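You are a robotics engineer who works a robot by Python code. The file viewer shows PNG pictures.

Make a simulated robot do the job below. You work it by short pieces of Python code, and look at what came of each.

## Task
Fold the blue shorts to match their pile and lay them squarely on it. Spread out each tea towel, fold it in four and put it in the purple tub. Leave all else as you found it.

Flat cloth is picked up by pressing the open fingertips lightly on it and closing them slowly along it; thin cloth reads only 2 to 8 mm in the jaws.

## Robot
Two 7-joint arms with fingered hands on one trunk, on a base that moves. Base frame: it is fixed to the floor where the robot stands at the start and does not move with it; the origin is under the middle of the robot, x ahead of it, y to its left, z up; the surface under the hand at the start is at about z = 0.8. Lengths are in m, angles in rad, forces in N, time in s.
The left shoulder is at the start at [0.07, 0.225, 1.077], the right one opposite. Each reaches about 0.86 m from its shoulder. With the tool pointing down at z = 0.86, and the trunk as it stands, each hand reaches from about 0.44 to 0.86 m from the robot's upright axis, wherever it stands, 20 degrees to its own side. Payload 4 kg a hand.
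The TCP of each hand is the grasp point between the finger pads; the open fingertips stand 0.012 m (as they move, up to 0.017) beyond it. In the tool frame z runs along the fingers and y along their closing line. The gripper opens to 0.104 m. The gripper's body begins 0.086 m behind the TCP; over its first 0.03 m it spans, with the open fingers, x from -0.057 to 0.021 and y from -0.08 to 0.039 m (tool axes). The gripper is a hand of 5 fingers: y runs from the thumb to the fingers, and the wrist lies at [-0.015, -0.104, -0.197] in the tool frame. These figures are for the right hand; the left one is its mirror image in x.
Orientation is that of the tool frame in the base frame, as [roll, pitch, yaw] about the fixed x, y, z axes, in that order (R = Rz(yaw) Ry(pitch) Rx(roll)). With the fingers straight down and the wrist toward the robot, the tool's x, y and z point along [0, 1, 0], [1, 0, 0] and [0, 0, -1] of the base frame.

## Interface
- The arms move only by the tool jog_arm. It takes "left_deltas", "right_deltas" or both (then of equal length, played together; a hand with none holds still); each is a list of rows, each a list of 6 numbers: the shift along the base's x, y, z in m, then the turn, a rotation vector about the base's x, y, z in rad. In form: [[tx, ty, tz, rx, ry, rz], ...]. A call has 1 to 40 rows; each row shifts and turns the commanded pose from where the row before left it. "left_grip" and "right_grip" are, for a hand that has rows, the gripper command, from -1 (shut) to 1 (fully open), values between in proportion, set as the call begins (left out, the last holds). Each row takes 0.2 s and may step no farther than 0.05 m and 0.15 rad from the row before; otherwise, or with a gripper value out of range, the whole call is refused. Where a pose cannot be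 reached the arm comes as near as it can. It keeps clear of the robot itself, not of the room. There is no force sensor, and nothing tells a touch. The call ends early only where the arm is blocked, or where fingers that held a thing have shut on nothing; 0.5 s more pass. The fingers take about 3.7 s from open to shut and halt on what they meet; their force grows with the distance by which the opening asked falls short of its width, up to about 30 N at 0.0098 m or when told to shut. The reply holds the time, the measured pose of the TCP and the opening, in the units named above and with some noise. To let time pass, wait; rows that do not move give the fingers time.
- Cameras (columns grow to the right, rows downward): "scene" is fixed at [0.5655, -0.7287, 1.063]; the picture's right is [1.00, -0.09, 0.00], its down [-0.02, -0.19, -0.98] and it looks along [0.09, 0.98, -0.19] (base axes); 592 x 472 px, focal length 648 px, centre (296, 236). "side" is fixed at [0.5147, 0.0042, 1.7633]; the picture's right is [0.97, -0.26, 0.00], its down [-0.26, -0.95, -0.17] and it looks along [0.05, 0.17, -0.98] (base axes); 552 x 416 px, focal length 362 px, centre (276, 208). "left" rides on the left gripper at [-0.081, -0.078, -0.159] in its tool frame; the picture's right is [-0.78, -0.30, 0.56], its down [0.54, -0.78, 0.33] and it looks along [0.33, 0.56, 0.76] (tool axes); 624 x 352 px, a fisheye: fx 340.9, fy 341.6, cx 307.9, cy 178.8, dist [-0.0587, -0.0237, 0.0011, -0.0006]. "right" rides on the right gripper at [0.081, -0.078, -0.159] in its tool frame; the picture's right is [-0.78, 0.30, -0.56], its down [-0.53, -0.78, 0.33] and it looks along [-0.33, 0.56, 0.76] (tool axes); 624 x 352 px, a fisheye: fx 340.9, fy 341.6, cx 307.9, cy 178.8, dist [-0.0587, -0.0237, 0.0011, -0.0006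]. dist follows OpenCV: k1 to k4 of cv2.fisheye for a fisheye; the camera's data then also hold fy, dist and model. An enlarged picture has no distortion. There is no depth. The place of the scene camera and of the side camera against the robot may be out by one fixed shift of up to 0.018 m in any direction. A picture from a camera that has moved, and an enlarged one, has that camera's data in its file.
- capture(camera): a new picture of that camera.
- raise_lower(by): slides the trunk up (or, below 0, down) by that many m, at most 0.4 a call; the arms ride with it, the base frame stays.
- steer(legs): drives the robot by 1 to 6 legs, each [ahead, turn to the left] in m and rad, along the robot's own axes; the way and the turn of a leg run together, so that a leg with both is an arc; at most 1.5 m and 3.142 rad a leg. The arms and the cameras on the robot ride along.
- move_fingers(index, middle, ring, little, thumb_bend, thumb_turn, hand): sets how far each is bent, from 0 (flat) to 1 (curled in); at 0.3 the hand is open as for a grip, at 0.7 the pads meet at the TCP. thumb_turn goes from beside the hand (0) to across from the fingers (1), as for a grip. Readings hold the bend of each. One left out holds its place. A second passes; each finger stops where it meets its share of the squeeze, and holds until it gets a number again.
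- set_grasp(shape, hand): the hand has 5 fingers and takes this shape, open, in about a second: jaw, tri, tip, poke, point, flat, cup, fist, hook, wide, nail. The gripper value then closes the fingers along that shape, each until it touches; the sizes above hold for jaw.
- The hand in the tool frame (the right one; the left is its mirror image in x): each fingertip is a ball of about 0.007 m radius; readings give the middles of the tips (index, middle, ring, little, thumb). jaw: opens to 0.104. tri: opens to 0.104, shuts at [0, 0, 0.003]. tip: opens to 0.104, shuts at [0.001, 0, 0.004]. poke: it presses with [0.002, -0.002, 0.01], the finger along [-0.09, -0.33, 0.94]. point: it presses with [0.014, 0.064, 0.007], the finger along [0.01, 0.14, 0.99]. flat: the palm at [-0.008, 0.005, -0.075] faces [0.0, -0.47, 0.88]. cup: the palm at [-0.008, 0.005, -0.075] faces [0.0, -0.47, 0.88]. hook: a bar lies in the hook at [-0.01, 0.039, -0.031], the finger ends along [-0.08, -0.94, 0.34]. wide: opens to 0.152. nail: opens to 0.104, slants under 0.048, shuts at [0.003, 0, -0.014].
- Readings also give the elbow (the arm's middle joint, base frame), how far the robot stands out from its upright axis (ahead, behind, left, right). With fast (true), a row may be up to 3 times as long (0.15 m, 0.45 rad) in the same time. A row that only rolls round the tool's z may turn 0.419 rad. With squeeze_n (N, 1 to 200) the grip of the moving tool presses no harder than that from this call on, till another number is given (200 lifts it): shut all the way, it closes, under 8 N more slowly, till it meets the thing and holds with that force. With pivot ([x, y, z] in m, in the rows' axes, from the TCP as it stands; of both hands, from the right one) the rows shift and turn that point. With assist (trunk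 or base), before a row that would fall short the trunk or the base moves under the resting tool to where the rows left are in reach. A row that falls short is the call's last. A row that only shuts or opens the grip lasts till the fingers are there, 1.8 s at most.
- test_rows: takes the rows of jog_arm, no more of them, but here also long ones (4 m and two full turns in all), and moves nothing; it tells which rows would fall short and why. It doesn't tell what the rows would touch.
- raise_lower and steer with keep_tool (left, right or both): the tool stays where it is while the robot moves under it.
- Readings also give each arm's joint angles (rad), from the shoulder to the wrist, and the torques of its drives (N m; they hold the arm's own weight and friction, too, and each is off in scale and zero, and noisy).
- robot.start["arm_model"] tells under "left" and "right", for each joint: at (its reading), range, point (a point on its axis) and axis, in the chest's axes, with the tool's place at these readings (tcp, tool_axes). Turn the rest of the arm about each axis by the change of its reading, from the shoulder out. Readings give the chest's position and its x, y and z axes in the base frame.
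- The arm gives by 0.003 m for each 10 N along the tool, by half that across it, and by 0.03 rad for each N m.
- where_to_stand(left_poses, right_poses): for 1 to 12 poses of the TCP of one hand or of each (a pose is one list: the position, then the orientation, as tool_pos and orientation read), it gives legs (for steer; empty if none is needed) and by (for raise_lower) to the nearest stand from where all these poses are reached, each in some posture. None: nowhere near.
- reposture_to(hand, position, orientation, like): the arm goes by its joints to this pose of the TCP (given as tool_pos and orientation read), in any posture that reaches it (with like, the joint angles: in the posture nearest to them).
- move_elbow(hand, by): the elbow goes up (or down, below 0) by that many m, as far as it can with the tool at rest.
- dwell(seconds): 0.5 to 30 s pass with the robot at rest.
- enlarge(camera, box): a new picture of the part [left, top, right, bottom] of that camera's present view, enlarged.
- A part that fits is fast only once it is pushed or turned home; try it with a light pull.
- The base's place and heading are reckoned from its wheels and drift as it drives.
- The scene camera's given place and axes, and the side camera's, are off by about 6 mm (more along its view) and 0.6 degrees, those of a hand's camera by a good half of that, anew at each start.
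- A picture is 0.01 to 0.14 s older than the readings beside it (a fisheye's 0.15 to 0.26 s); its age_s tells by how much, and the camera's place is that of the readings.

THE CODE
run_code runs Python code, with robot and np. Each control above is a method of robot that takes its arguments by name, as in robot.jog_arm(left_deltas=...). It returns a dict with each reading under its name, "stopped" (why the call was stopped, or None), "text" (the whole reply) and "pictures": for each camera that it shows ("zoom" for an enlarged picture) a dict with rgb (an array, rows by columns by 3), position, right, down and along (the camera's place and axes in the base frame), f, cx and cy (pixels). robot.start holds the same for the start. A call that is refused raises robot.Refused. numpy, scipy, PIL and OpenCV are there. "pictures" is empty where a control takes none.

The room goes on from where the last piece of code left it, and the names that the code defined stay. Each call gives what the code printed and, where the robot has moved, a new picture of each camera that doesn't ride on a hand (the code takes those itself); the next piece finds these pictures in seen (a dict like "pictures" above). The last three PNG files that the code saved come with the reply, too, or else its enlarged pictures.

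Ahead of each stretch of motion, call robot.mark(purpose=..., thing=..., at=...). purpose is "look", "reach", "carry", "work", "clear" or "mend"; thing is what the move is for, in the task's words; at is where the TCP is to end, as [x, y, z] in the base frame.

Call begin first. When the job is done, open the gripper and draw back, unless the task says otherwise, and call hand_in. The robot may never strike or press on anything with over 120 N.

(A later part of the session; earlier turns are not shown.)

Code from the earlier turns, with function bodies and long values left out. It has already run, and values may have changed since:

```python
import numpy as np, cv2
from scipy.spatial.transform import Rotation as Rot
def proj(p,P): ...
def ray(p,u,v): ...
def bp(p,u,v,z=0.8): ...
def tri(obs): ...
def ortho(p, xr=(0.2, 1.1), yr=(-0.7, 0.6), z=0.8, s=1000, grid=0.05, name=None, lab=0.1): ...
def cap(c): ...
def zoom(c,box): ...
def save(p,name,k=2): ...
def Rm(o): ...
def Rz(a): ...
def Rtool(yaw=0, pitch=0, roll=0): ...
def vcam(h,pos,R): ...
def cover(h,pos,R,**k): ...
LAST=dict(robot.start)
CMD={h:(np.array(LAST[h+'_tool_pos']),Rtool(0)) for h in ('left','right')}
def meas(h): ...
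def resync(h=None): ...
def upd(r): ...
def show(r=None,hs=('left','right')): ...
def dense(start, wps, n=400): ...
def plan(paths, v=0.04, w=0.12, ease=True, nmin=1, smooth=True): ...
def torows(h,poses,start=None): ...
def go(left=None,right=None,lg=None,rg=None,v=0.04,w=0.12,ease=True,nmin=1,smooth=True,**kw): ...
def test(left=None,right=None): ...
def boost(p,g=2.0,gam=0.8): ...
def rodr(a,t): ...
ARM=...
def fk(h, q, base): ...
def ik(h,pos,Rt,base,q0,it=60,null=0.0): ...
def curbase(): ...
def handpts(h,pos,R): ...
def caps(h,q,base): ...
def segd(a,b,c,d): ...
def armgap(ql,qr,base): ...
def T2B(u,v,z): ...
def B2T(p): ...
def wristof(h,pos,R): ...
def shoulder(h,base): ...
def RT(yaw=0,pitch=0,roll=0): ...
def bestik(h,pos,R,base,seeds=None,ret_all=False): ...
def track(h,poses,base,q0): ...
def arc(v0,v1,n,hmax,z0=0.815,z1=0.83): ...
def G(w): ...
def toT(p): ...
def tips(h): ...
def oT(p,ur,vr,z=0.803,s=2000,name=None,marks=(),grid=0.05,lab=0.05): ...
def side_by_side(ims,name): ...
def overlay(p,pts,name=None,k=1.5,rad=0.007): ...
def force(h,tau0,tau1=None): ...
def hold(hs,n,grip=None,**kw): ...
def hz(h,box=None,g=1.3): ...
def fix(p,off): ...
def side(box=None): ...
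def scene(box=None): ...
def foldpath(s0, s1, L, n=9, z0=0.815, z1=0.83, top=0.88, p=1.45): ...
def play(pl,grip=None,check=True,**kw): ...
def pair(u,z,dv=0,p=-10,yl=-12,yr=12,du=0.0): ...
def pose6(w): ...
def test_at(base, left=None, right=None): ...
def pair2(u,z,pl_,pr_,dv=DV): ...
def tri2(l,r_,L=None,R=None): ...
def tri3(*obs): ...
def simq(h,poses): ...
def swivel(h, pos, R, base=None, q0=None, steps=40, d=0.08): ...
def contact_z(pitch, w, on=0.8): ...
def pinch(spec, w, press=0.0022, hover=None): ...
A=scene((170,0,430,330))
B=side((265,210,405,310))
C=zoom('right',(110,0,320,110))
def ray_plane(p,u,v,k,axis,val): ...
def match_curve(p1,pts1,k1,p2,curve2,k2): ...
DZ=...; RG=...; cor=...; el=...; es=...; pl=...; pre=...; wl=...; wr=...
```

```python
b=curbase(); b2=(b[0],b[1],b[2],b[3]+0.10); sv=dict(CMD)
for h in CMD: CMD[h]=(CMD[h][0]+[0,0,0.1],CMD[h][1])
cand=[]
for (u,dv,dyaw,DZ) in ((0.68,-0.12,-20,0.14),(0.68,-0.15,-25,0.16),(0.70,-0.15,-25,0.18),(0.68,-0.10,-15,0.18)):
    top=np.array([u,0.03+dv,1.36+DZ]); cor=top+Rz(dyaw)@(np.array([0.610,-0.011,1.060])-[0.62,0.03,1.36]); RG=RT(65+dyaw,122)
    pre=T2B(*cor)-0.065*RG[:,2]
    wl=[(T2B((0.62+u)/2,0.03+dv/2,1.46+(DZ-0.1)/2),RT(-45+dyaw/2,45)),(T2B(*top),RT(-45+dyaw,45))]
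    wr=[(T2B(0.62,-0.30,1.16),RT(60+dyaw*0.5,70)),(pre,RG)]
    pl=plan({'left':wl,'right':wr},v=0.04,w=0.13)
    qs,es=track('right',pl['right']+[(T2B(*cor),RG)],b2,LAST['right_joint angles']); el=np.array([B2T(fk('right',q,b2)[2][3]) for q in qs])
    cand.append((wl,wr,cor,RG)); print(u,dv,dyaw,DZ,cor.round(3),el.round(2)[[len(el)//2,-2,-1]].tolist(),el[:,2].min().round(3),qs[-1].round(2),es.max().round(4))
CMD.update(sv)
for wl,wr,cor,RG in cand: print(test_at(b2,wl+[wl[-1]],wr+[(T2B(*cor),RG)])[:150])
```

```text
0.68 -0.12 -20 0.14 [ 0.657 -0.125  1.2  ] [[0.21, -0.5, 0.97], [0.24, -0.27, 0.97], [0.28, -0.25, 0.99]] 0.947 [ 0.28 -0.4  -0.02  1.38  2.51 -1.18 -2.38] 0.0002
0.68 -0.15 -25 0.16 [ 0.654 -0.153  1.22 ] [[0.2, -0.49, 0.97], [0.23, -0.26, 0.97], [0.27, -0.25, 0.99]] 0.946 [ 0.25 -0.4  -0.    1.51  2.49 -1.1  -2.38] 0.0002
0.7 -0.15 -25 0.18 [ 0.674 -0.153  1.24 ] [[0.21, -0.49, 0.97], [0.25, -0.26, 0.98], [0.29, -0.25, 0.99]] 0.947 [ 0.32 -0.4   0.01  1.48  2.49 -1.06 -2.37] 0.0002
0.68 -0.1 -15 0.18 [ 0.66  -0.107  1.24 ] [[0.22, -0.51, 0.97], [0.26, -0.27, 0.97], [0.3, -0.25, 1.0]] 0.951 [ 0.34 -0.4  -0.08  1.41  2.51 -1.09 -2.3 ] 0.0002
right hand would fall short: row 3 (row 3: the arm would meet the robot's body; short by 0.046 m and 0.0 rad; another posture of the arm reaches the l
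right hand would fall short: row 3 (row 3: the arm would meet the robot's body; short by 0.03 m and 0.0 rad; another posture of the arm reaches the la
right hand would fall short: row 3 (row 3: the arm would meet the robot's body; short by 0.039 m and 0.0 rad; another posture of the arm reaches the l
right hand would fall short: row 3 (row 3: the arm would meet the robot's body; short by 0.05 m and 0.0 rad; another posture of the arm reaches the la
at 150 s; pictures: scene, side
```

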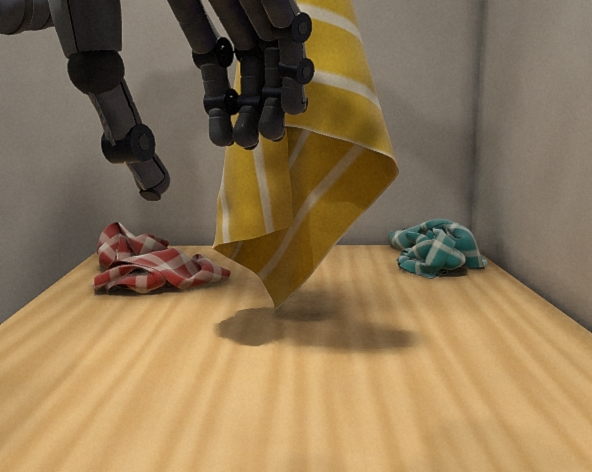

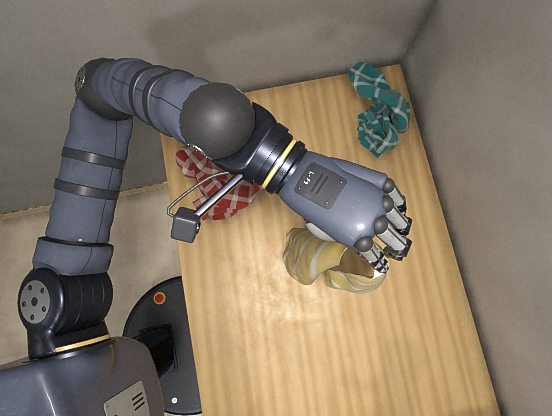

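```python
b=curbase(); res=[]
for (u,v,dyaw,DZ,my) in [(u,v,dy,DZ,my) for u in (0.66,0.70) for v in (-0.08,-0.14) for dy in (-25,-40) for DZ in (0.12,) for my in (10,25)]:
    top=np.array([u,v,1.36+DZ]); cor=top+Rz(dyaw)@(np.array([0.610,-0.011,1.060])-[0.62,0.03,1.36]); RG=RT(65+dyaw,120)
    pre=T2B(*cor)-0.065*RG[:,2]
    wl=[(T2B((0.62+u)/2,(0.03+v)/2,1.36+DZ/2),RT(-45+dyaw/2,45)),(T2B(*top),RT(-45+dyaw,45))]
    wr=[(T2B(0.635,-0.27,1.09),RT(my,62)),(pre,RG)]
    pl=plan({'left':wl,'right':wr},v=0.04,w=0.13)
    qs,es=track('right',pl['right']+[(T2B(*cor),RG)],b,LAST['right_joint angles']); el=np.array([B2T(fk('right',q,b)[2][3]) for q in qs])
    res.append((wl,wr,cor,RG)); print(len(res)-1,u,v,dyaw,my,el.round(2)[-1].tolist(),'minz',el[:,2].min().round(2),qs[-1].round(2),es.max().round(3),'q4',qs[:,3].max().round(2),'minq6',np.abs(qs[:,5]).min().round(2))
```

```text
0 0.66 -0.08 -25 10 [0.26, -0.25, 0.89] minz 0.85 [ 0.23 -0.4  -0.19  1.69 -0.65  0.84  0.72] 0.0 q4 2.43 minq6 0.05
1 0.66 -0.08 -25 25 [0.29, -0.31, 0.87] minz 0.85 [ 0.3  -0.17 -0.4   1.69 -0.21  0.73  0.4 ] 0.0 q4 2.37 minq6 0.02
2 0.66 -0.08 -40 10 [0.24, -0.25, 0.88] minz 0.85 [ 0.17 -0.4  -0.31  1.72 -0.46  0.76  0.26] 0.0 q4 2.44 minq6 0.0
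3 0.66 -0.08 -40 25 [0.25, -0.25, 0.88] minz 0.85 [ 0.17 -0.38 -0.33  1.72 -0.41  0.75  0.22] 0.0 q4 2.37 minq6 0.04
4 0.66 -0.14 -25 10 [0.26, -0.27, 0.88] minz 0.85 [ 0.22 -0.34 -0.08  1.77 -0.68  0.85  0.88] 0.0 q4 2.44 minq6 0.06
5 0.66 -0.14 -25 25 [0.29, -0.36, 0.86] minz 0.85 [ 0.28 -0.05 -0.33  1.77 -0.15  0.72  0.47] 0.0 q4 2.37 minq6 0.04
6 0.66 -0.14 -40 10 [0.24, -0.25, 0.88] minz 0.84 [ 0.13 -0.4  -0.16  1.83 -0.63  0.78  0.52] 0.0 q4 2.44 minq6 0.01
7 0.66 -0.14 -40 25 [0.25, -0.29, 0.86] minz 0.85 [ 0.17 -0.25 -0.27  1.83 -0.35  0.7   0.31] 0.0 q4 2.37 minq6 0.03
8 0.7 -0.08 -25 10 [0.3, -0.25, 0.9] minz 0.85 [ 0.35 -0.4  -0.13  1.53 -0.62  0.88  0.7 ] 0.0 q4 2.44 minq6 0.06
9 0.7 -0.08 -25 25 [0.32, -0.31, 0.89] minz 0.85 [ 0.41 -0.19 -0.36  1.53 -0.19  0.79  0.41] 0.0 q4 2.37 minq6 0.02
10 0.7 -0.08 -40 10 [0.28, -0.25, 0.89] minz 0.85 [ 0.29 -0.4  -0.25  1.58 -0.42  0.79  0.25] 0.0 q4 2.44 minq6 0.0
11 0.7 -0.08 -40 25 [0.28, -0.25, 0.89] minz 0.85 [ 0.29 -0.38 -0.27  1.58 -0.39  0.78  0.23] 0.0 q4 2.37 minq6 0.04
12 0.7 -0.14 -25 10 [0.3, -0.27, 0.89] minz 0.85 [ 0.34 -0.34 -0.03  1.62 -0.67  0.89  0.86] 0.0 q4 2.44 minq6 0.06
13 0.7 -0.14 -25 25 [0.32, -0.35, 0.88] minz 0.85 [ 0.39 -0.06 -0.31  1.62 -0.13  0.77  0.49] 0.0 q4 2.37 minq6 0.04
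14 0.7 -0.14 -40 10 [0.27, -0.25, 0.89] minz 0.85 [ 0.26 -0.4  -0.1   1.68 -0.6   0.81  0.51] 0.0 q4 2.44 minq6 0.01
15 0.7 -0.14 -40 25 [0.28, -0.29, 0.88] minz 0.85 [ 0.28 -0.26 -0.23  1.68 -0.33  0.74  0.31] 0.0 q4 2.37 minq6 0.03
at 150 s; pictures: none, as the robot has not moved
```

```python
DZ=0.10; cor=np.array([0.610,-0.011,1.060+DZ]); RG=RT(65,124); pre=T2B(*cor)-0.065*RG[:,2]
sw=swivel('right',pre,RG,q0=[0.6,0.3,-0.8,1.5,0.0,0.9,0.3])
q0=np.array(LAST['right_joint angles'])
for k,el,q in sw[::4]:
    P=[fk('right',q0+(q-q0)*t,b) for t in np.linspace(0,1,15)]
    T_=np.array([B2T(p[0]) for p in P]); E=np.array([B2T(p[2][3]) for p in P]); W=np.array([B2T(p[2][5]) for p in P])
    print(k,el.round(2),q.round(2),'min elbow z',E[:,2].min().round(2),'min wrist z',W[:,2].min().round(2),'tcp mid',T_[7].round(2),T_[11].round(2),'max v',T_[:,1].max().round(3))
```

```text
-34 [ 0.5  -0.38  1.14] [ 1.5   0.05 -2.32  1.46  1.69  2.01 -0.23] min elbow z 1.05 min wrist z 0.93 tcp mid [ 0.69 -0.13  1.09] [ 0.65 -0.06  1.11] max v -0.054
-30 [ 0.5  -0.41  1.11] [ 1.39  0.14 -2.14  1.46  1.53  1.86 -0.24] min elbow z 1.05 min wrist z 0.93 tcp mid [ 0.7  -0.15  1.09] [ 0.66 -0.07  1.11] max v -0.059
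-26 [ 0.48 -0.43  1.07] [ 1.26  0.2  -1.95  1.46  1.37  1.71 -0.22] min elbow z 1.04 min wrist z 0.93 tcp mid [ 0.7  -0.17  1.09] [ 0.67 -0.09  1.11] max v -0.06
-22 [ 0.47 -0.44  1.03] [ 1.13  0.24 -1.76  1.46  1.22  1.57 -0.18] min elbow z 1.02 min wrist z 0.93 tcp mid [ 0.71 -0.19  1.09] [ 0.67 -0.1   1.11] max v -0.06
-18 [ 0.45 -0.44  1.  ] [ 0.99  0.25 -1.57  1.46  1.06  1.44 -0.12] min elbow z 1.0 min wrist z 0.93 tcp mid [ 0.71 -0.2   1.08] [ 0.68 -0.11  1.11] max v -0.06
-14 [ 0.42 -0.44  0.96] [ 0.85  0.24 -1.38  1.46  0.89  1.32 -0.04] min elbow z 0.96 min wrist z 0.93 tcp mid [ 0.72 -0.21  1.08] [ 0.68 -0.12  1.11] max v -0.06
-10 [ 0.4  -0.43  0.94] [ 0.73  0.2  -1.19  1.46  0.72  1.22  0.06] min elbow z 0.94 min wrist z 0.93 tcp mid [ 0.72 -0.22  1.08] [ 0.68 -0.13  1.1 ] max v -0.06
-6 [ 0.37 -0.41  0.91] [ 0.61  0.15 -1.02  1.46  0.53  1.14  0.18] min elbow z 0.91 min wrist z 0.93 tcp mid [ 0.72 -0.23  1.08] [ 0.68 -0.13  1.1 ] max v -0.06
-2 [ 0.35 -0.39  0.89] [ 0.51  0.07 -0.86  1.46  0.33  1.09  0.31] min elbow z 0.89 min wrist z 0.93 tcp mid [ 0.73 -0.24  1.08] [ 0.68 -0.14  1.11] max v -0.06
3 [ 0.32 -0.36  0.88] [ 0.4  -0.04 -0.68  1.46  0.07  1.05  0.5 ] min elbow z 0.88 min wrist z 0.93 tcp mid [ 0.73 -0.25  1.09] [ 0.68 -0.15  1.11] max v -0.06
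7 [ 0.3  -0.32  0.87] [ 0.33 -0.14 -0.54  1.46 -0.15  1.06  0.64] min elbow z 0.87 min wrist z 0.93 tcp mid [ 0.73 -0.25  1.1 ] [ 0.68 -0.16  1.12] max v -0.06
11 [ 0.28 -0.29  0.87] [ 0.27 -0.25 -0.4   1.46 -0.36  1.09  0.79] min elbow z 0.87 min wrist z 0.93 tcp mid [ 0.74 -0.26  1.12] [ 0.68 -0.17  1.13] max v -0.06
15 [ 0.26 -0.25  0.88] [ 0.23 -0.37 -0.26  1.46 -0.56  1.15  0.93] min elbow z 0.87 min wrist z 0.93 tcp mid [ 0.74 -0.27  1.14] [ 0.68 -0.18  1.14] max v -0.06
at 150 s; pictures: none, as the robot has not moved
```

```python
qg=[q for k,el,q in sw if k==-22][0]
r=go(left=[(T2B(0.62,0.03,1.36+DZ),RT(-45,45))],v=0.03)
def repost(h,pos,R,like):
    r=upd(robot.reposture_to(hand=h,position=[float(x) for x in pos],orientation=[float(x) for x in Rot.from_matrix(R).as_euler('xyz')],like=[float(x) for x in like]))
    CMD[h]=(np.asarray(pos,float),R)
    if r['stopped']: print('STOPPED',r['stopped']); resync(h)
    return r
r=repost('right',pre,RG,qg); show()
C=zoom('right',(200,60,460,320)); save(boost(C,1.3),'z3.png',1.5)
A=scene((190,0,430,240)); overlay(boost(A,1.3),list(tips('right'))+[T2B(*cor)],'z1.png',k=2)
```

```text
Traceback (most recent call last):
  File "code65", line 9, in <module>
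    r=repost('right',pre,RG,qg); show()
  File "code65", line 5, in repost
    r=upd(robot.reposture_to(hand=h,position=[float(x) for x in pos],orientation=[float(x) for x in Rot.from_matrix(R).as_euler('xyz')],like=[float(x) for x in like]))
          ~~~~~~~~~~~~~~~~~~^^^^^^^^^^^^^^^^^^^^^^^^^^^^^^^^^^^^^^^^^^^^^^^^^^^^^^^^^^^^^^^^^^^^^^^^^^^^^^^^^^^^^^^^^^^^^^^^^^^^^^^^^^^^^^^^^^^^^^^^^^^^^^^^^^^^^^^^^^
Refused: it found no way there; nothing moved
at 153 s; pictures: scene, side
```

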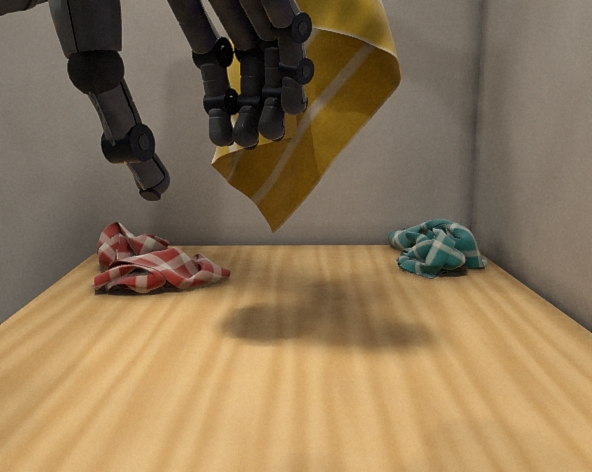

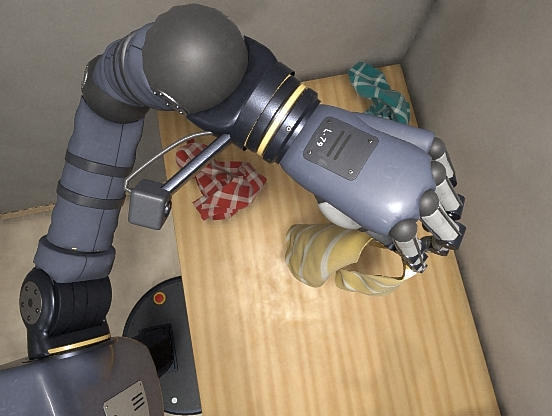

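```python
def jpath(h,q1,q0=None,n=None,base=None):
    base=base or curbase(); q0=np.array(LAST[h+'_joint angles'] if q0 is None else q0); q1=np.array(q1)
    n=n or 24; out=[]
    for t in np.linspace(0,1,n+1)[1:]:
        s=0.5*t+0.5*(3*t*t-2*t**3); p,R,_,_=fk(h,q0+(q1-q0)*s,base); out.append((p,R))
    return out
for kk in (-30,-26,-22,-18):
    qg=[q for k,el,q in sw if k==kk][0]; P=jpath('right',qg,n=26)
    qs,es=track('right',P,b,LAST['right_joint angles']); el=np.array([B2T(fk('right',q,b)[2][3]) for q in qs])
    print(kk,el[-1].round(2),el[:,2].min().round(2),qs[-1].round(2),es.max().round(4),robot.test_rows(right_deltas=torows('right',P))['text'].split('\n')[0][:260])
```

```text
-30 [ 0.26 -0.25  0.88] 0.87 [ 0.22 -0.4  -0.23  1.46  2.53 -1.17 -2.18] 0.0003 every row is in reach
-26 [ 0.26 -0.25  0.88] 0.87 [ 0.22 -0.4  -0.23  1.46  2.53 -1.17 -2.18] 0.0003 every row is in reach
-22 [ 0.26 -0.25  0.88] 0.87 [ 0.22 -0.4  -0.23  1.46  2.53 -1.17 -2.18] 0.0002 every row is in reach
-18 [ 0.26 -0.25  0.88] 0.87 [ 0.22 -0.4  -0.23  1.46  2.53 -1.17 -2.18] 0.0003 every row is in reach
at 154 s; pictures: scene, side
```

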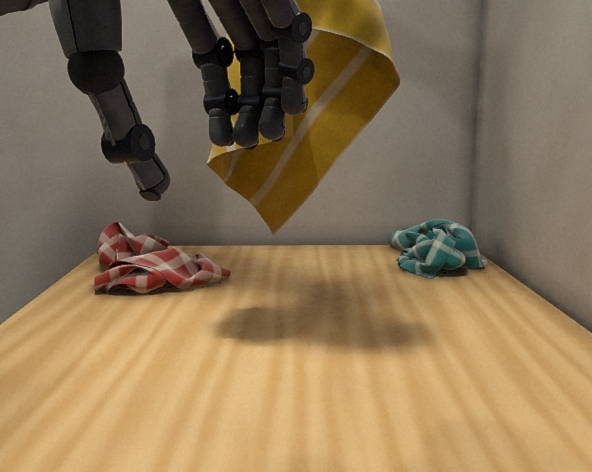

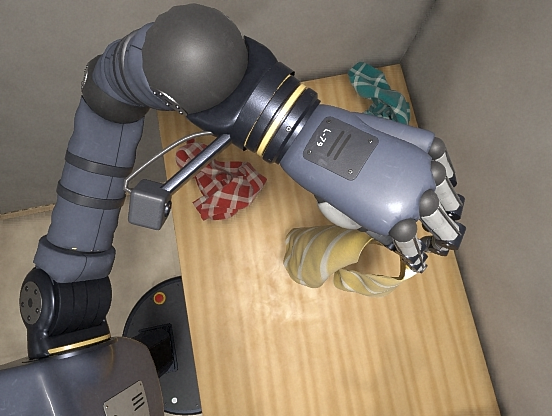

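```python
def cmp(h,q0,wps,q1,base):
    sv=CMD[h]; p,R,_,_=fk(h,q0,base); CMD[h]=(p,R); pl=plan({h:wps},v=0.02,w=0.06); CMD[h]=sv
    qs,es=track(h,pl[h],base,q0); print(qs[-1].round(2),np.round(q1,2),B2T(fk(h,qs[-1],base)[2][3]).round(2),B2T(fk(h,q1,base)[2][3]).round(2))
cmp('right',[1.23,0.761,-0.867,1.534,1.339,-1.504,-0.11],[(T2B(0.62,-0.38,1.03),RT(45,5)),(T2B(0.56,-0.36,1.04),RT(55,20))],[0.679,1.311,-0.52,2.197,1.723,-0.862,-0.251],b)
cmp('left',[1.531,1.306,-1.339,1.614,2.159,-1.178,-0.833],[(T2B(0.63,0.10,1.22),RT(-52,30)),(T2B(0.62,0.03,1.36),RT(-45,45))],[1.95,1.178,-1.185,1.873,1.883,-0.782,0.093],b)
cmp('right',[0.874,1.21,-1.199,2.414,0.763,-0.826,0.606],[(T2B(0.53,-0.28,0.915),RT(28,5)),(T2B(0.632,-0.198,0.862),RT(38,-1))],[1.14,0.41,-1.337,1.587,1.117,-1.0,0.11],(0.1125,-0.0337,-24.54,1.1768))
qg=[q for k,el,q in sw if k==-22][0]
for ym in (20,35,50):
  for ye in (55,65,75):
    RGx=RT(ye,122); prex=T2B(*cor)-0.06*RGx[:,2]
    pl=plan({'right':[(T2B(0.64,-0.24,1.08),RT(ym,62)),(prex,RGx),(T2B(*cor),RGx)]},v=0.04,w=0.13)
    qs,es=track('right',pl['right'],b,LAST['right_joint angles']); el=np.array([B2T(fk('right',q,b)[2][3]) for q in qs])
    print(ym,ye,el[-1].round(2),el[:,2].min().round(2),qs[-1].round(2),robot.test_rows(right_deltas=torows('right',pl['right']))['text'].split('\n')[0][:110])
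```

```text
[ 0.69  1.32 -0.53  2.2   1.73 -0.84 -0.26] [ 0.68  1.31 -0.52  2.2   1.72 -0.86 -0.25] [ 0.25 -0.7   1.12] [ 0.25 -0.7   1.11]
[ 1.94  1.18 -1.17  1.88  1.87 -0.78  0.1 ] [ 1.95  1.18 -1.18  1.87  1.88 -0.78  0.09] [0.31 0.37 1.23] [0.31 0.37 1.24]
[ 1.14  0.41 -1.34  1.59  1.12 -1.    0.11] [ 1.14  0.41 -1.34  1.59  1.12 -1.    0.11] [ 0.32 -0.47  1.05] [ 0.32 -0.47  1.05]
20 55 [ 0.29 -0.26  0.89] 0.85 [ 0.34 -0.35 -0.45  1.42 -0.35  0.94  0.55] every row is in reach
20 65 [ 0.32 -0.28  0.9 ] 0.85 [ 0.43 -0.27 -0.52  1.37 -0.24  0.97  0.66] every row is in reach
20 75 [ 0.35 -0.3   0.9 ] 0.86 [ 0.52 -0.2  -0.59  1.3  -0.13  1.03  0.78] every row is in reach
35 55 [ 0.34 -0.32  0.89] 0.86 [ 0.48 -0.15 -0.72  1.42  0.13  0.91  0.23] every row is in reach
35 65 [ 0.36 -0.34  0.91] 0.88 [ 0.57 -0.08 -0.8   1.37  0.22  0.97  0.36] every row is in reach
35 75 [ 0.39 -0.35  0.92] 0.9 [ 0.67 -0.04 -0.88  1.3   0.31  1.05  0.51] every row is in reach
50 55 [ 0.41 -0.38  0.94] 0.92 [ 0.76  0.06 -1.15  1.42  0.78  1.08 -0.17] every row is in reach
50 65 [ 0.3  -0.24  0.9 ] 0.85 [ 0.36 -0.4  -0.35  1.37  2.63 -1.03 -2.31] every row is in reach
50 75 [ 0.32 -0.25  0.91] 0.86 [ 0.42 -0.4  -0.31  1.3   2.6  -1.11 -2.12] every row is in reach
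at 154 s; pictures: scene, side
```

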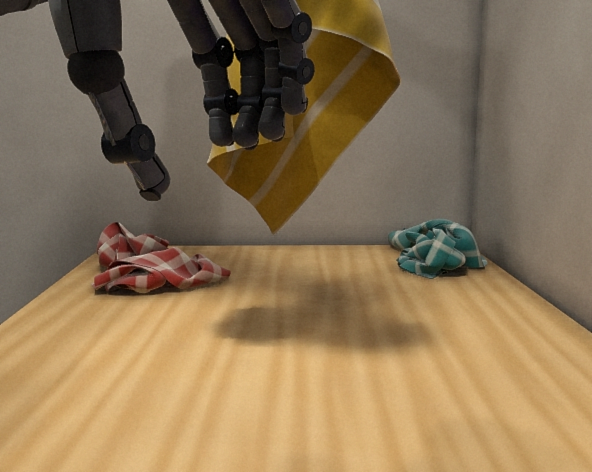

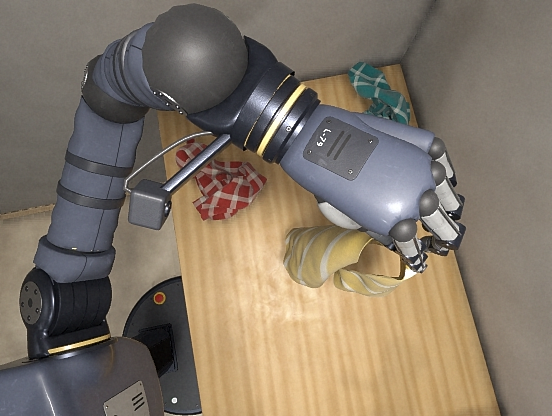

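```python
r=upd(robot.raise_lower(by=0.11)); 
for h in CMD: CMD[h]=(CMD[h][0]+[0,0,0.11],CMD[h][1])
b=curbase(); cor=cor+[0,0,0.11]; RG=RT(65,122); pre=T2B(*cor)-0.06*RG[:,2]
pl=plan({'right':[(T2B(0.64,-0.24,1.19),RT(38,62)),(pre,RG)]},v=0.04,w=0.13)
qs,es=track('right',pl['right'],b,LAST['right_joint angles']); el=np.array([B2T(fk('right',q,b)[2][3]) for q in qs]); print(el[-1].round(2),el[:,2].min().round(2),qs[-1].round(2))
assert el[:,2].min()>0.96
r=play(pl,{'right':G(0.055)}); show()
C=zoom('right',(200,60,460,320)); overlay(boost(C,1.3),list(tips('right'))+[T2B(*cor)],'z3.png',k=1.5)
A=scene((190,0,430,240)); overlay(boost(A,1.3),list(tips('right'))+[T2B(*cor)],'z1.png',k=1.5)
B=side((265,210,405,310)); overlay(boost(B,1.2),list(tips('right'))+[T2B(*cor)],'z2.png',k=2)
```

```text
[ 0.35 -0.39  1.  ] 1.0 [ 0.5   0.08 -0.85  1.49  0.31  1.02  0.32]
t 159.5 stopped: None base [0.0964, -0.1605, -0.067] chest z 1.2853
  left [ 0.6218 -0.0075  1.5695] err [ 1.1  0.4 -0.5] 0.2deg w 0.0 q [2.136, 0.984, -1.157, 1.576, 1.93, -0.99, 0.073] elb [0.36, 0.313, 1.398]
  right [ 0.5843 -0.0926  1.2383] err [0.4 0.3 0.1] 0.3deg w 0.0536 q [0.515, 0.089, -0.869, 1.492, 0.339, 1.023, 0.305] elb [0.324, -0.415, 1.004]
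at 160 s; pictures: scene, side, z3.png, z1.png, z2.png
```

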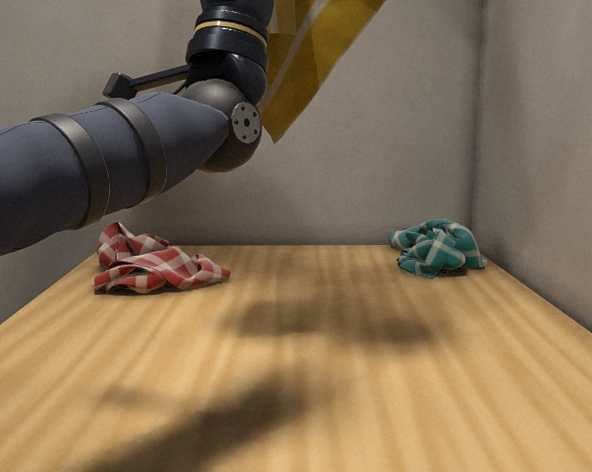

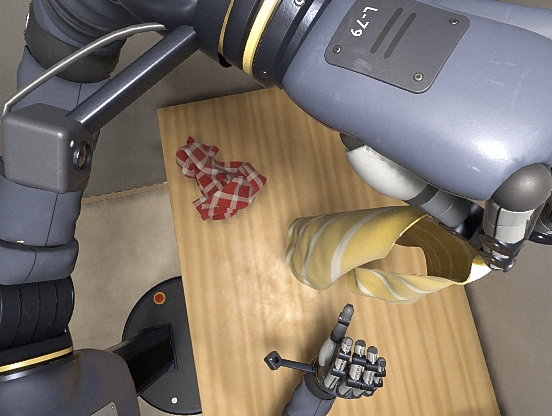

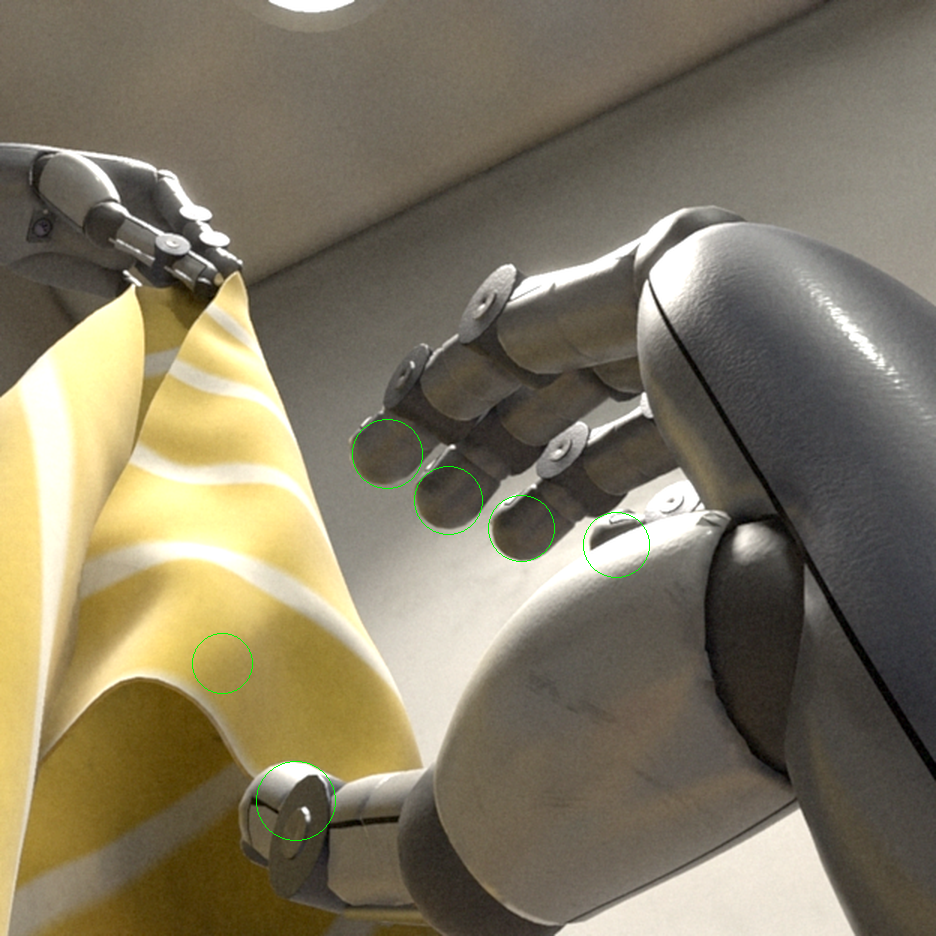

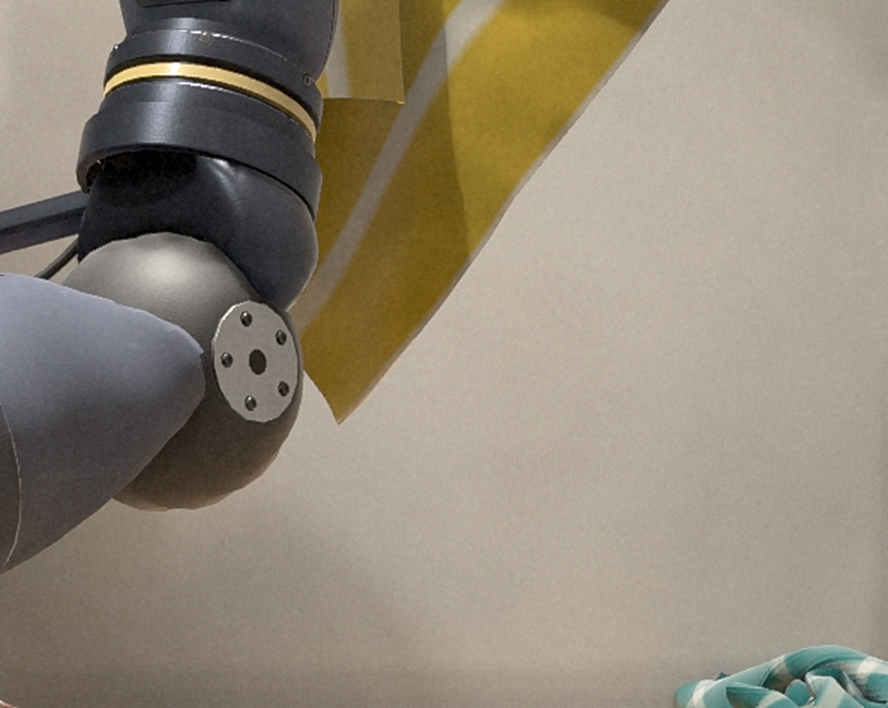

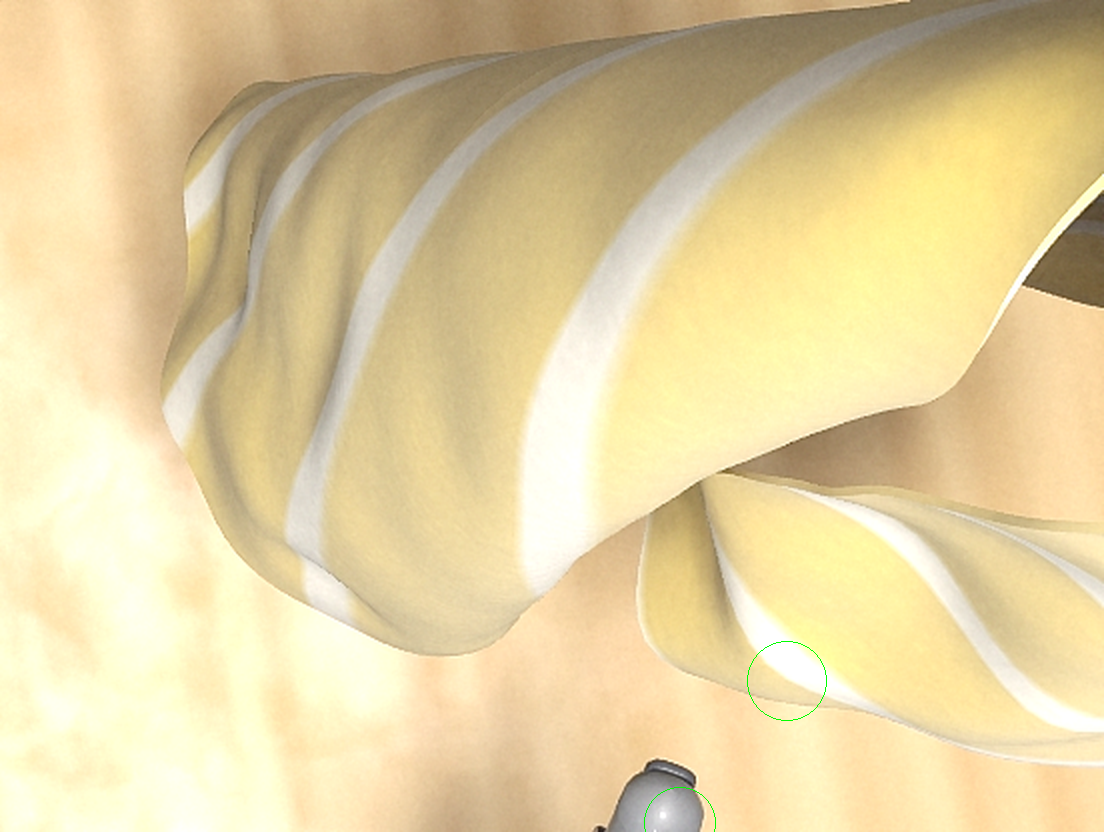

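```python
Bf=dict(B); th=tips('right')[4]; print(proj(B,th)*2)
d=ray(B,660/2,815/2); o=np.asarray(B['position']); Bf['position']=o+(th-(o+d*((th-o)@d))); print('shift',(Bf['position']-o).round(4))
for o in match_curve(Bf,[(652,512),(640,560),(637,600),(650,650),(700,678),(800,703)],2,C,[(20,790),(45,755),(75,715),(105,688),(145,677),(185,692),(215,725),(240,762),(262,790)],1.5): print(o)
print(B2T(tips('right')[4]).round(3),cor)
```

```text
[679.96764312 822.87476579]
shift [ 0.0031 -0.0022  0.0008]
(array([0.6  , 0.018, 1.259]), np.float64(0.0))
(array([0.596, 0.011, 1.258]), np.float64(0.0))
(array([0.594, 0.004, 1.256]), np.float64(0.0001))
(array([ 0.595, -0.005,  1.254]), np.float64(0.0001))
(array([ 0.603, -0.012,  1.25 ]), np.float64(0.0001))
(array([ 0.621, -0.019,  1.24 ]), np.float64(0.0017))
[ 0.597 -0.038  1.21 ] [ 0.61  -0.011  1.27 ]
at 160 s; pictures: none, as the robot has not moved
```

```python
cor=np.array([0.600,-0.004,1.269]); RG=RT(54,122)
pl=plan({'right':[(T2B(*cor)-0.03*RG[:,2],RG),(T2B(*cor),RG)]},v=0.018,w=0.08)
qs,es=track('right',pl['right'],b,LAST['right_joint angles']); print(B2T(fk('right',qs[-1],b)[2][3]).round(2))
r=play(pl); show(hs=['right'])
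im1=hz('right',(190,130,390,330),g=1.2)
r=hold(('right',),1,{'right':-1}); print(LAST['right_fingertips'],LAST['right_bend'],LAST['right_gripper_width'])
side_by_side([im1,hz('right',(190,130,390,330),g=1.2)],'z3.png')
B=side((300,230,420,330)); save(boost(B,1.2),'z2.png',1.5)
```

```text
[ 0.35 -0.33  1.01]
t 161.3 stopped: None base [0.0964, -0.1605, -0.067] chest z 1.2852
  right [ 0.5989 -0.0397  1.2688] err [ 0.3  0.9 -0.2] 0.1deg w 0.0536 q [0.586, -0.042, -0.939, 1.442, 0.471, 0.956, -0.042] elb [0.345, -0.372, 1.018]
[[0.0062, 0.0025, 0.0042], [-0.0093, 0.0025, 0.004], [-0.0286, -0.0002, 0.0001], [-0.0431, 0.0026, -0.0119], [-0.0005, -0.005, 0.0034]] [0.7, 0.71, 0.72, 0.72, 0.7, 1.0] 0.0
at 165 s; pictures: scene, side, z3.png, z2.png
```

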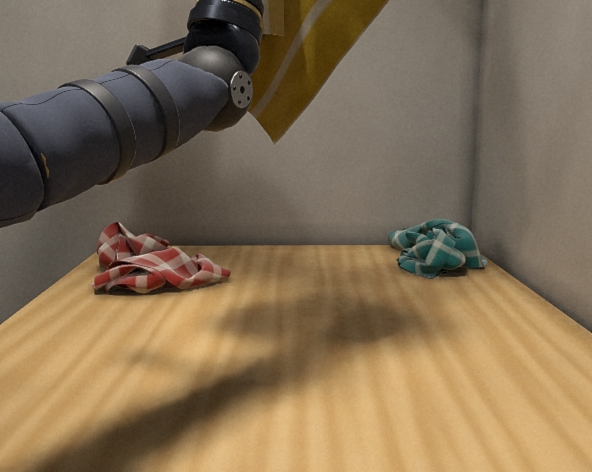

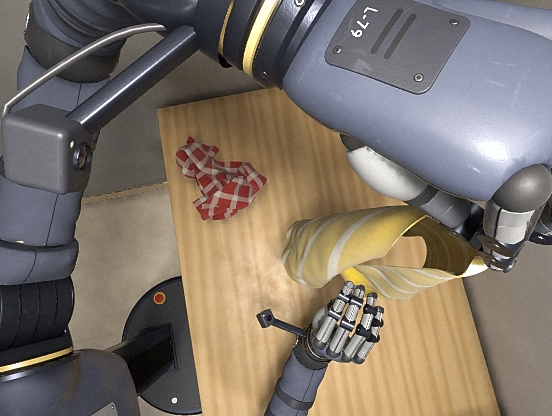

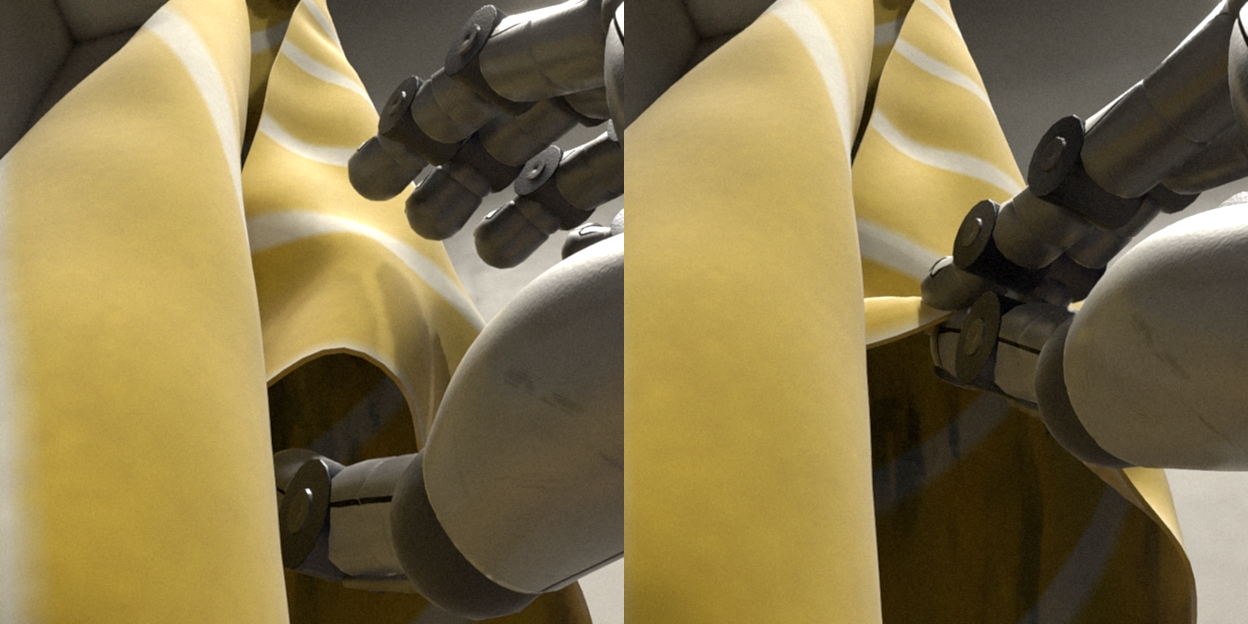

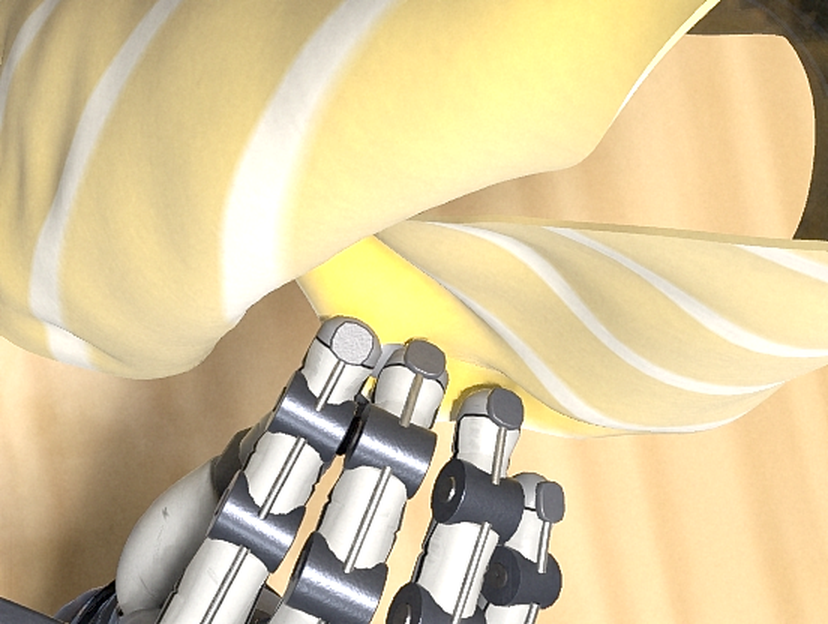

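```python
def report(pl):
    b=curbase(); Q={}
    for h in pl:
        qs,es=track(h,pl[h],b,LAST[h+'_joint angles']); Q[h]=qs; F=[fk(h,q,b)[2] for q in qs]; el=np.array([B2T(f[3]) for f in F]); wr_=np.array([B2T(f[5]) for f in F])
        lo,hi=ARM[h]['rng'].T
        print(h,len(qs),'rows; ikerr',es.max().round(4),'elbow end',el[-1].round(2),'minz',el[:,2].min().round(2),'max v',el[:,1].max().round(2),'wrist minz',wr_[:,2].min().round(2),'q end',qs[-1].round(2),'margin',np.minimum(qs-lo,hi-qs).min(0).round(2),'max step',np.abs(np.diff(qs,axis=0)).max().round(2) if len(qs)>1 else 0)
    if len(pl)==2:
        d=[np.linalg.norm(a[0]-c[0]) for a,c in zip(pl['left'],pl['right'])]; print('span',np.round([min(d),max(d)],3),'gap',round(min(armgap(a,c,b) for a,c in zip(Q['left'],Q['right'])),3))
robot.mark(purpose='work',thing='yellow tea towel',at=T2B(0.42,-0.20,0.835).round(3).tolist())
wl=[(T2B(0.69,0.06,1.47),RT(-42,43)),(T2B(0.78,0.085,1.36),RT(-35,40)),(T2B(0.84,0.09,1.29),RT(-30,38))]
wr=[(T2B(0.68,-0.115,1.255),RT(45,98)),(T2B(0.77,-0.185,1.27),RT(35,62)),(T2B(0.84,-0.20,1.29),RT(30,38))]
ld=[(0.87,1.24,38),(0.80,1.17,36),(0.62,1.02,32),(0.47,0.885,27),(0.42,0.835,25)]
wl2=[(T2B(u,0.09,z),RT(-30,p)) for u,z,p in ld]; wr2=[(T2B(u,-0.20,z),RT(30,p)) for u,z,p in ld]
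report(plan({'left':wl+wl2,'right':wr+wr2},v=0.03,w=0.1)); print(test(left=wl+wl2,right=wr+wr2))
pl=plan({'left':wl,'right':wr},v=0.03,w=0.1); report(pl)
```

```text
left 40 rows; ikerr 0.0002 elbow end [0.07 0.35 1.14] minz 1.14 max v 0.39 wrist minz 0.97 q end [-0.77  1.01 -0.24  2.11 -1.31 -0.14  1.9 ] margin [0.38 1.19 1.03 0.3  0.94 1.04 1.1 ] max step 0.19
right 40 rows; ikerr 0.0 elbow end [ 0.02 -0.48  1.01] minz 0.97 max v -0.37 wrist minz 0.97 q end [-0.56  0.34 -0.52  2.15 -0.22 -0.43  0.22] margin [0.59 0.41 1.65 0.25 2.14 0.94 2.78] max step 0.17
span [0.276 0.298] gap 0.231
every row is in reach
left 17 rows; ikerr 0.0002 elbow end [0.39 0.32 1.31] minz 1.31 max v 0.35 wrist minz 1.38 q end [ 1.65  0.92 -1.39  1.37  1.7  -0.51 -0.13] margin [0.85 1.32 1.17 0.89 0.94 1.04 2.87] max step 0.05
right 17 rows; ikerr 0.0 elbow end [ 0.48 -0.42  1.16] minz 1.01 max v -0.37 wrist minz 1.08 q end [ 1.13  0.16 -0.41  1.43  0.62 -1.09  0.04] margin [1.69 0.41 1.65 0.64 2.14 0.91 2.9 ] max step 0.17
span [0.276 0.298] gap 0.231
at 166 s; pictures: scene, side
```

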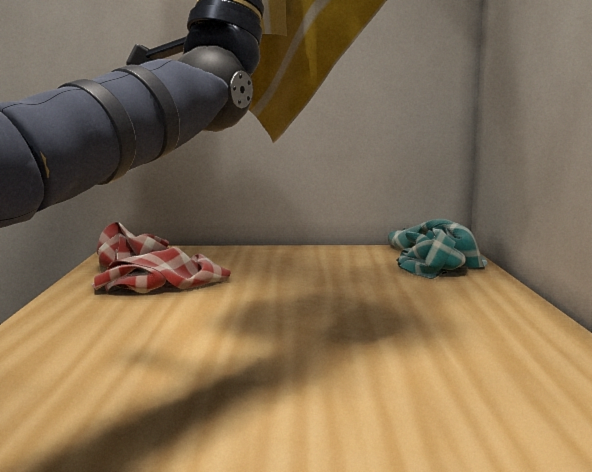

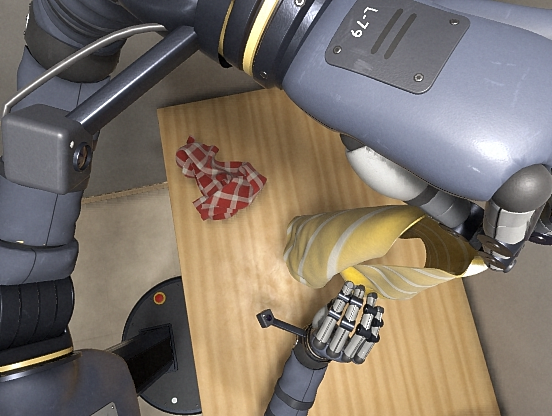

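```python
r=play(pl); show()
Lc=cap('left'); Rc=cap('right'); save(Lc,'left.png'); save(Rc,'right.png')
```

```text
t 173.2 stopped: None base [0.0964, -0.1605, -0.067] chest z 1.2846
  left [0.8453 0.0386 1.2894] err [ 1.4  0.  -0.6] 0.2deg w 0.0 q [1.637, 0.916, -1.374, 1.363, 1.7, -0.517, -0.14] elb [0.412, 0.295, 1.303]
  right [ 0.8262 -0.2504  1.29  ] err [-0.   0.5 -0. ] 0.1deg w 0.0 q [1.166, 0.223, -0.508, 1.436, 0.668, -1.044, 0.117] elb [0.452, -0.473, 1.173]
at 174 s; pictures: scene, side, left.png, right.png
```

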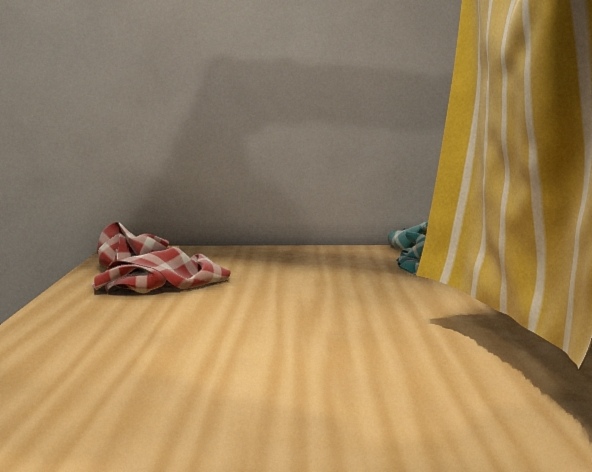

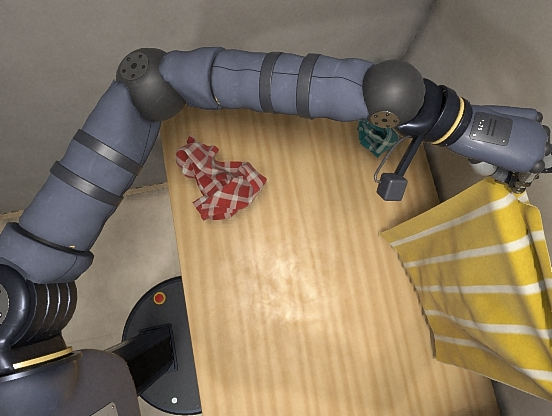

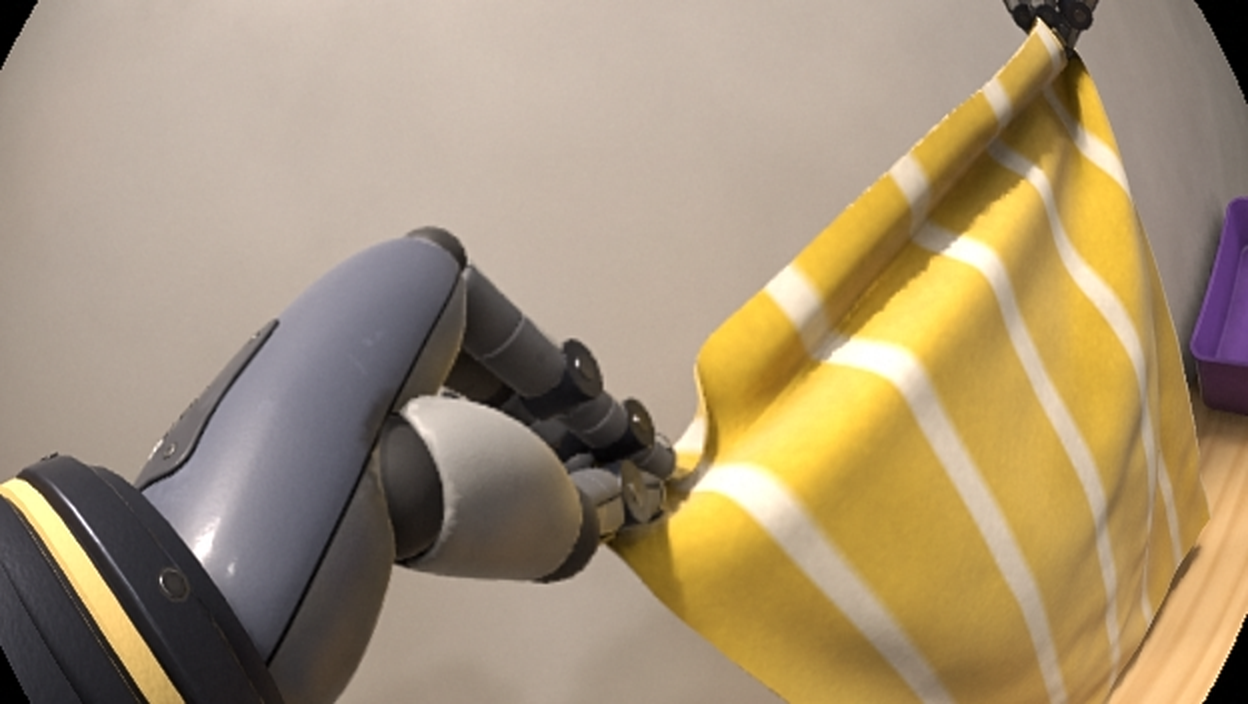

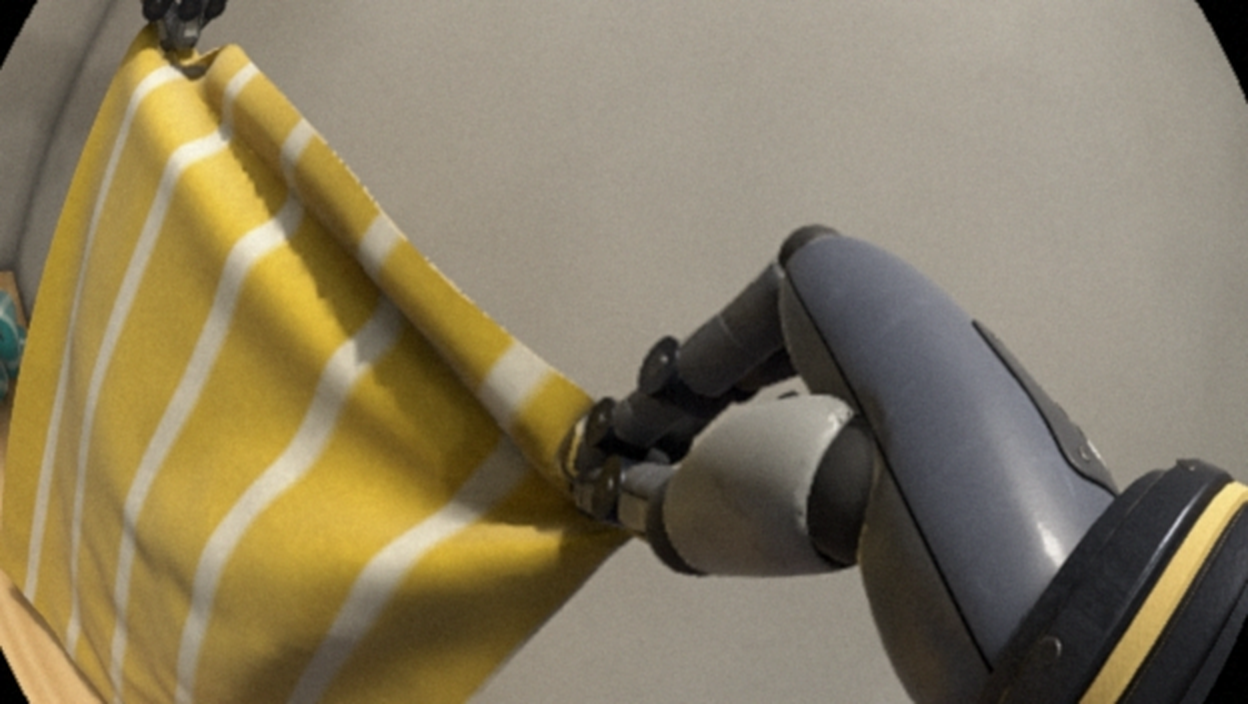

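```python
ld=[(0.875,1.262,38),(0.83,1.205,37),(0.63,1.035,32),(0.47,0.89,27),(0.41,0.832,24)]
wl2=[(T2B(u,0.092,z),RT(-30,p)) for u,z,p in ld]; wr2=[(T2B(u+0.018*k,-0.202,z-0.018*(1-k)),RT(30,p)) for (u,z,p),k in zip(ld,(0,0.2,0.6,0.9,1))]
pl=plan({'left':wl2,'right':wr2},v=0.03,w=0.1); report(pl)
r=play(pl); show()
Lc=cap('left'); Rc=cap('right'); side_by_side([overlay(Lc,[],k=1.2),overlay(Rc,[],k=1.2)],'z1.png')
def top(name='z2.png',ur=(0.3,0.95),vr=(-0.35,0.3),s=1400,z=0.805,marks=()):
    a=side((175,150,465,416)); return oT(a,ur,vr,s=s,z=z,name=name,marks=marks)
top()
```

```text
left 25 rows; ikerr 0.0001 elbow end [0.12 0.38 1.18] minz 1.18 max v 0.39 wrist minz 0.97 q end [-0.6   1.23 -0.56  2.12 -1.39 -0.39  2.1 ] margin [0.55 1.16 1.05 0.29 1.08 1.49 0.9 ] max step 0.21
right 25 rows; ikerr 0.0 elbow end [ 0.05 -0.5   1.01] minz 0.98 max v -0.44 wrist minz 0.97 q end [-0.49  0.41 -0.59  2.14 -0.3  -0.49  0.38] margin [0.67 0.6  1.96 0.27 2.16 1.   2.62] max step 0.09
span [0.291 0.295] gap 0.239
t 182.4 stopped: None base [0.0964, -0.1605, -0.067] chest z 1.2848
  left [0.4149 0.0668 0.831 ] err [ 0.  0. -1.] 0.4deg w 0.0 q [-0.764, 1.077, -0.311, 2.112, -1.401, -0.23, 2.025] elb [0.102, 0.353, 1.155]
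  right [ 0.4142 -0.2261  0.8315] err [-0.7  1.7 -0.5] 0.2deg w 0.0 q [-0.478, 0.421, -0.606, 2.142, -0.33, -0.483, 0.419] elb [0.018, -0.506, 1.006]
at 182 s; pictures: scene, side, z1.png, z2.png
```

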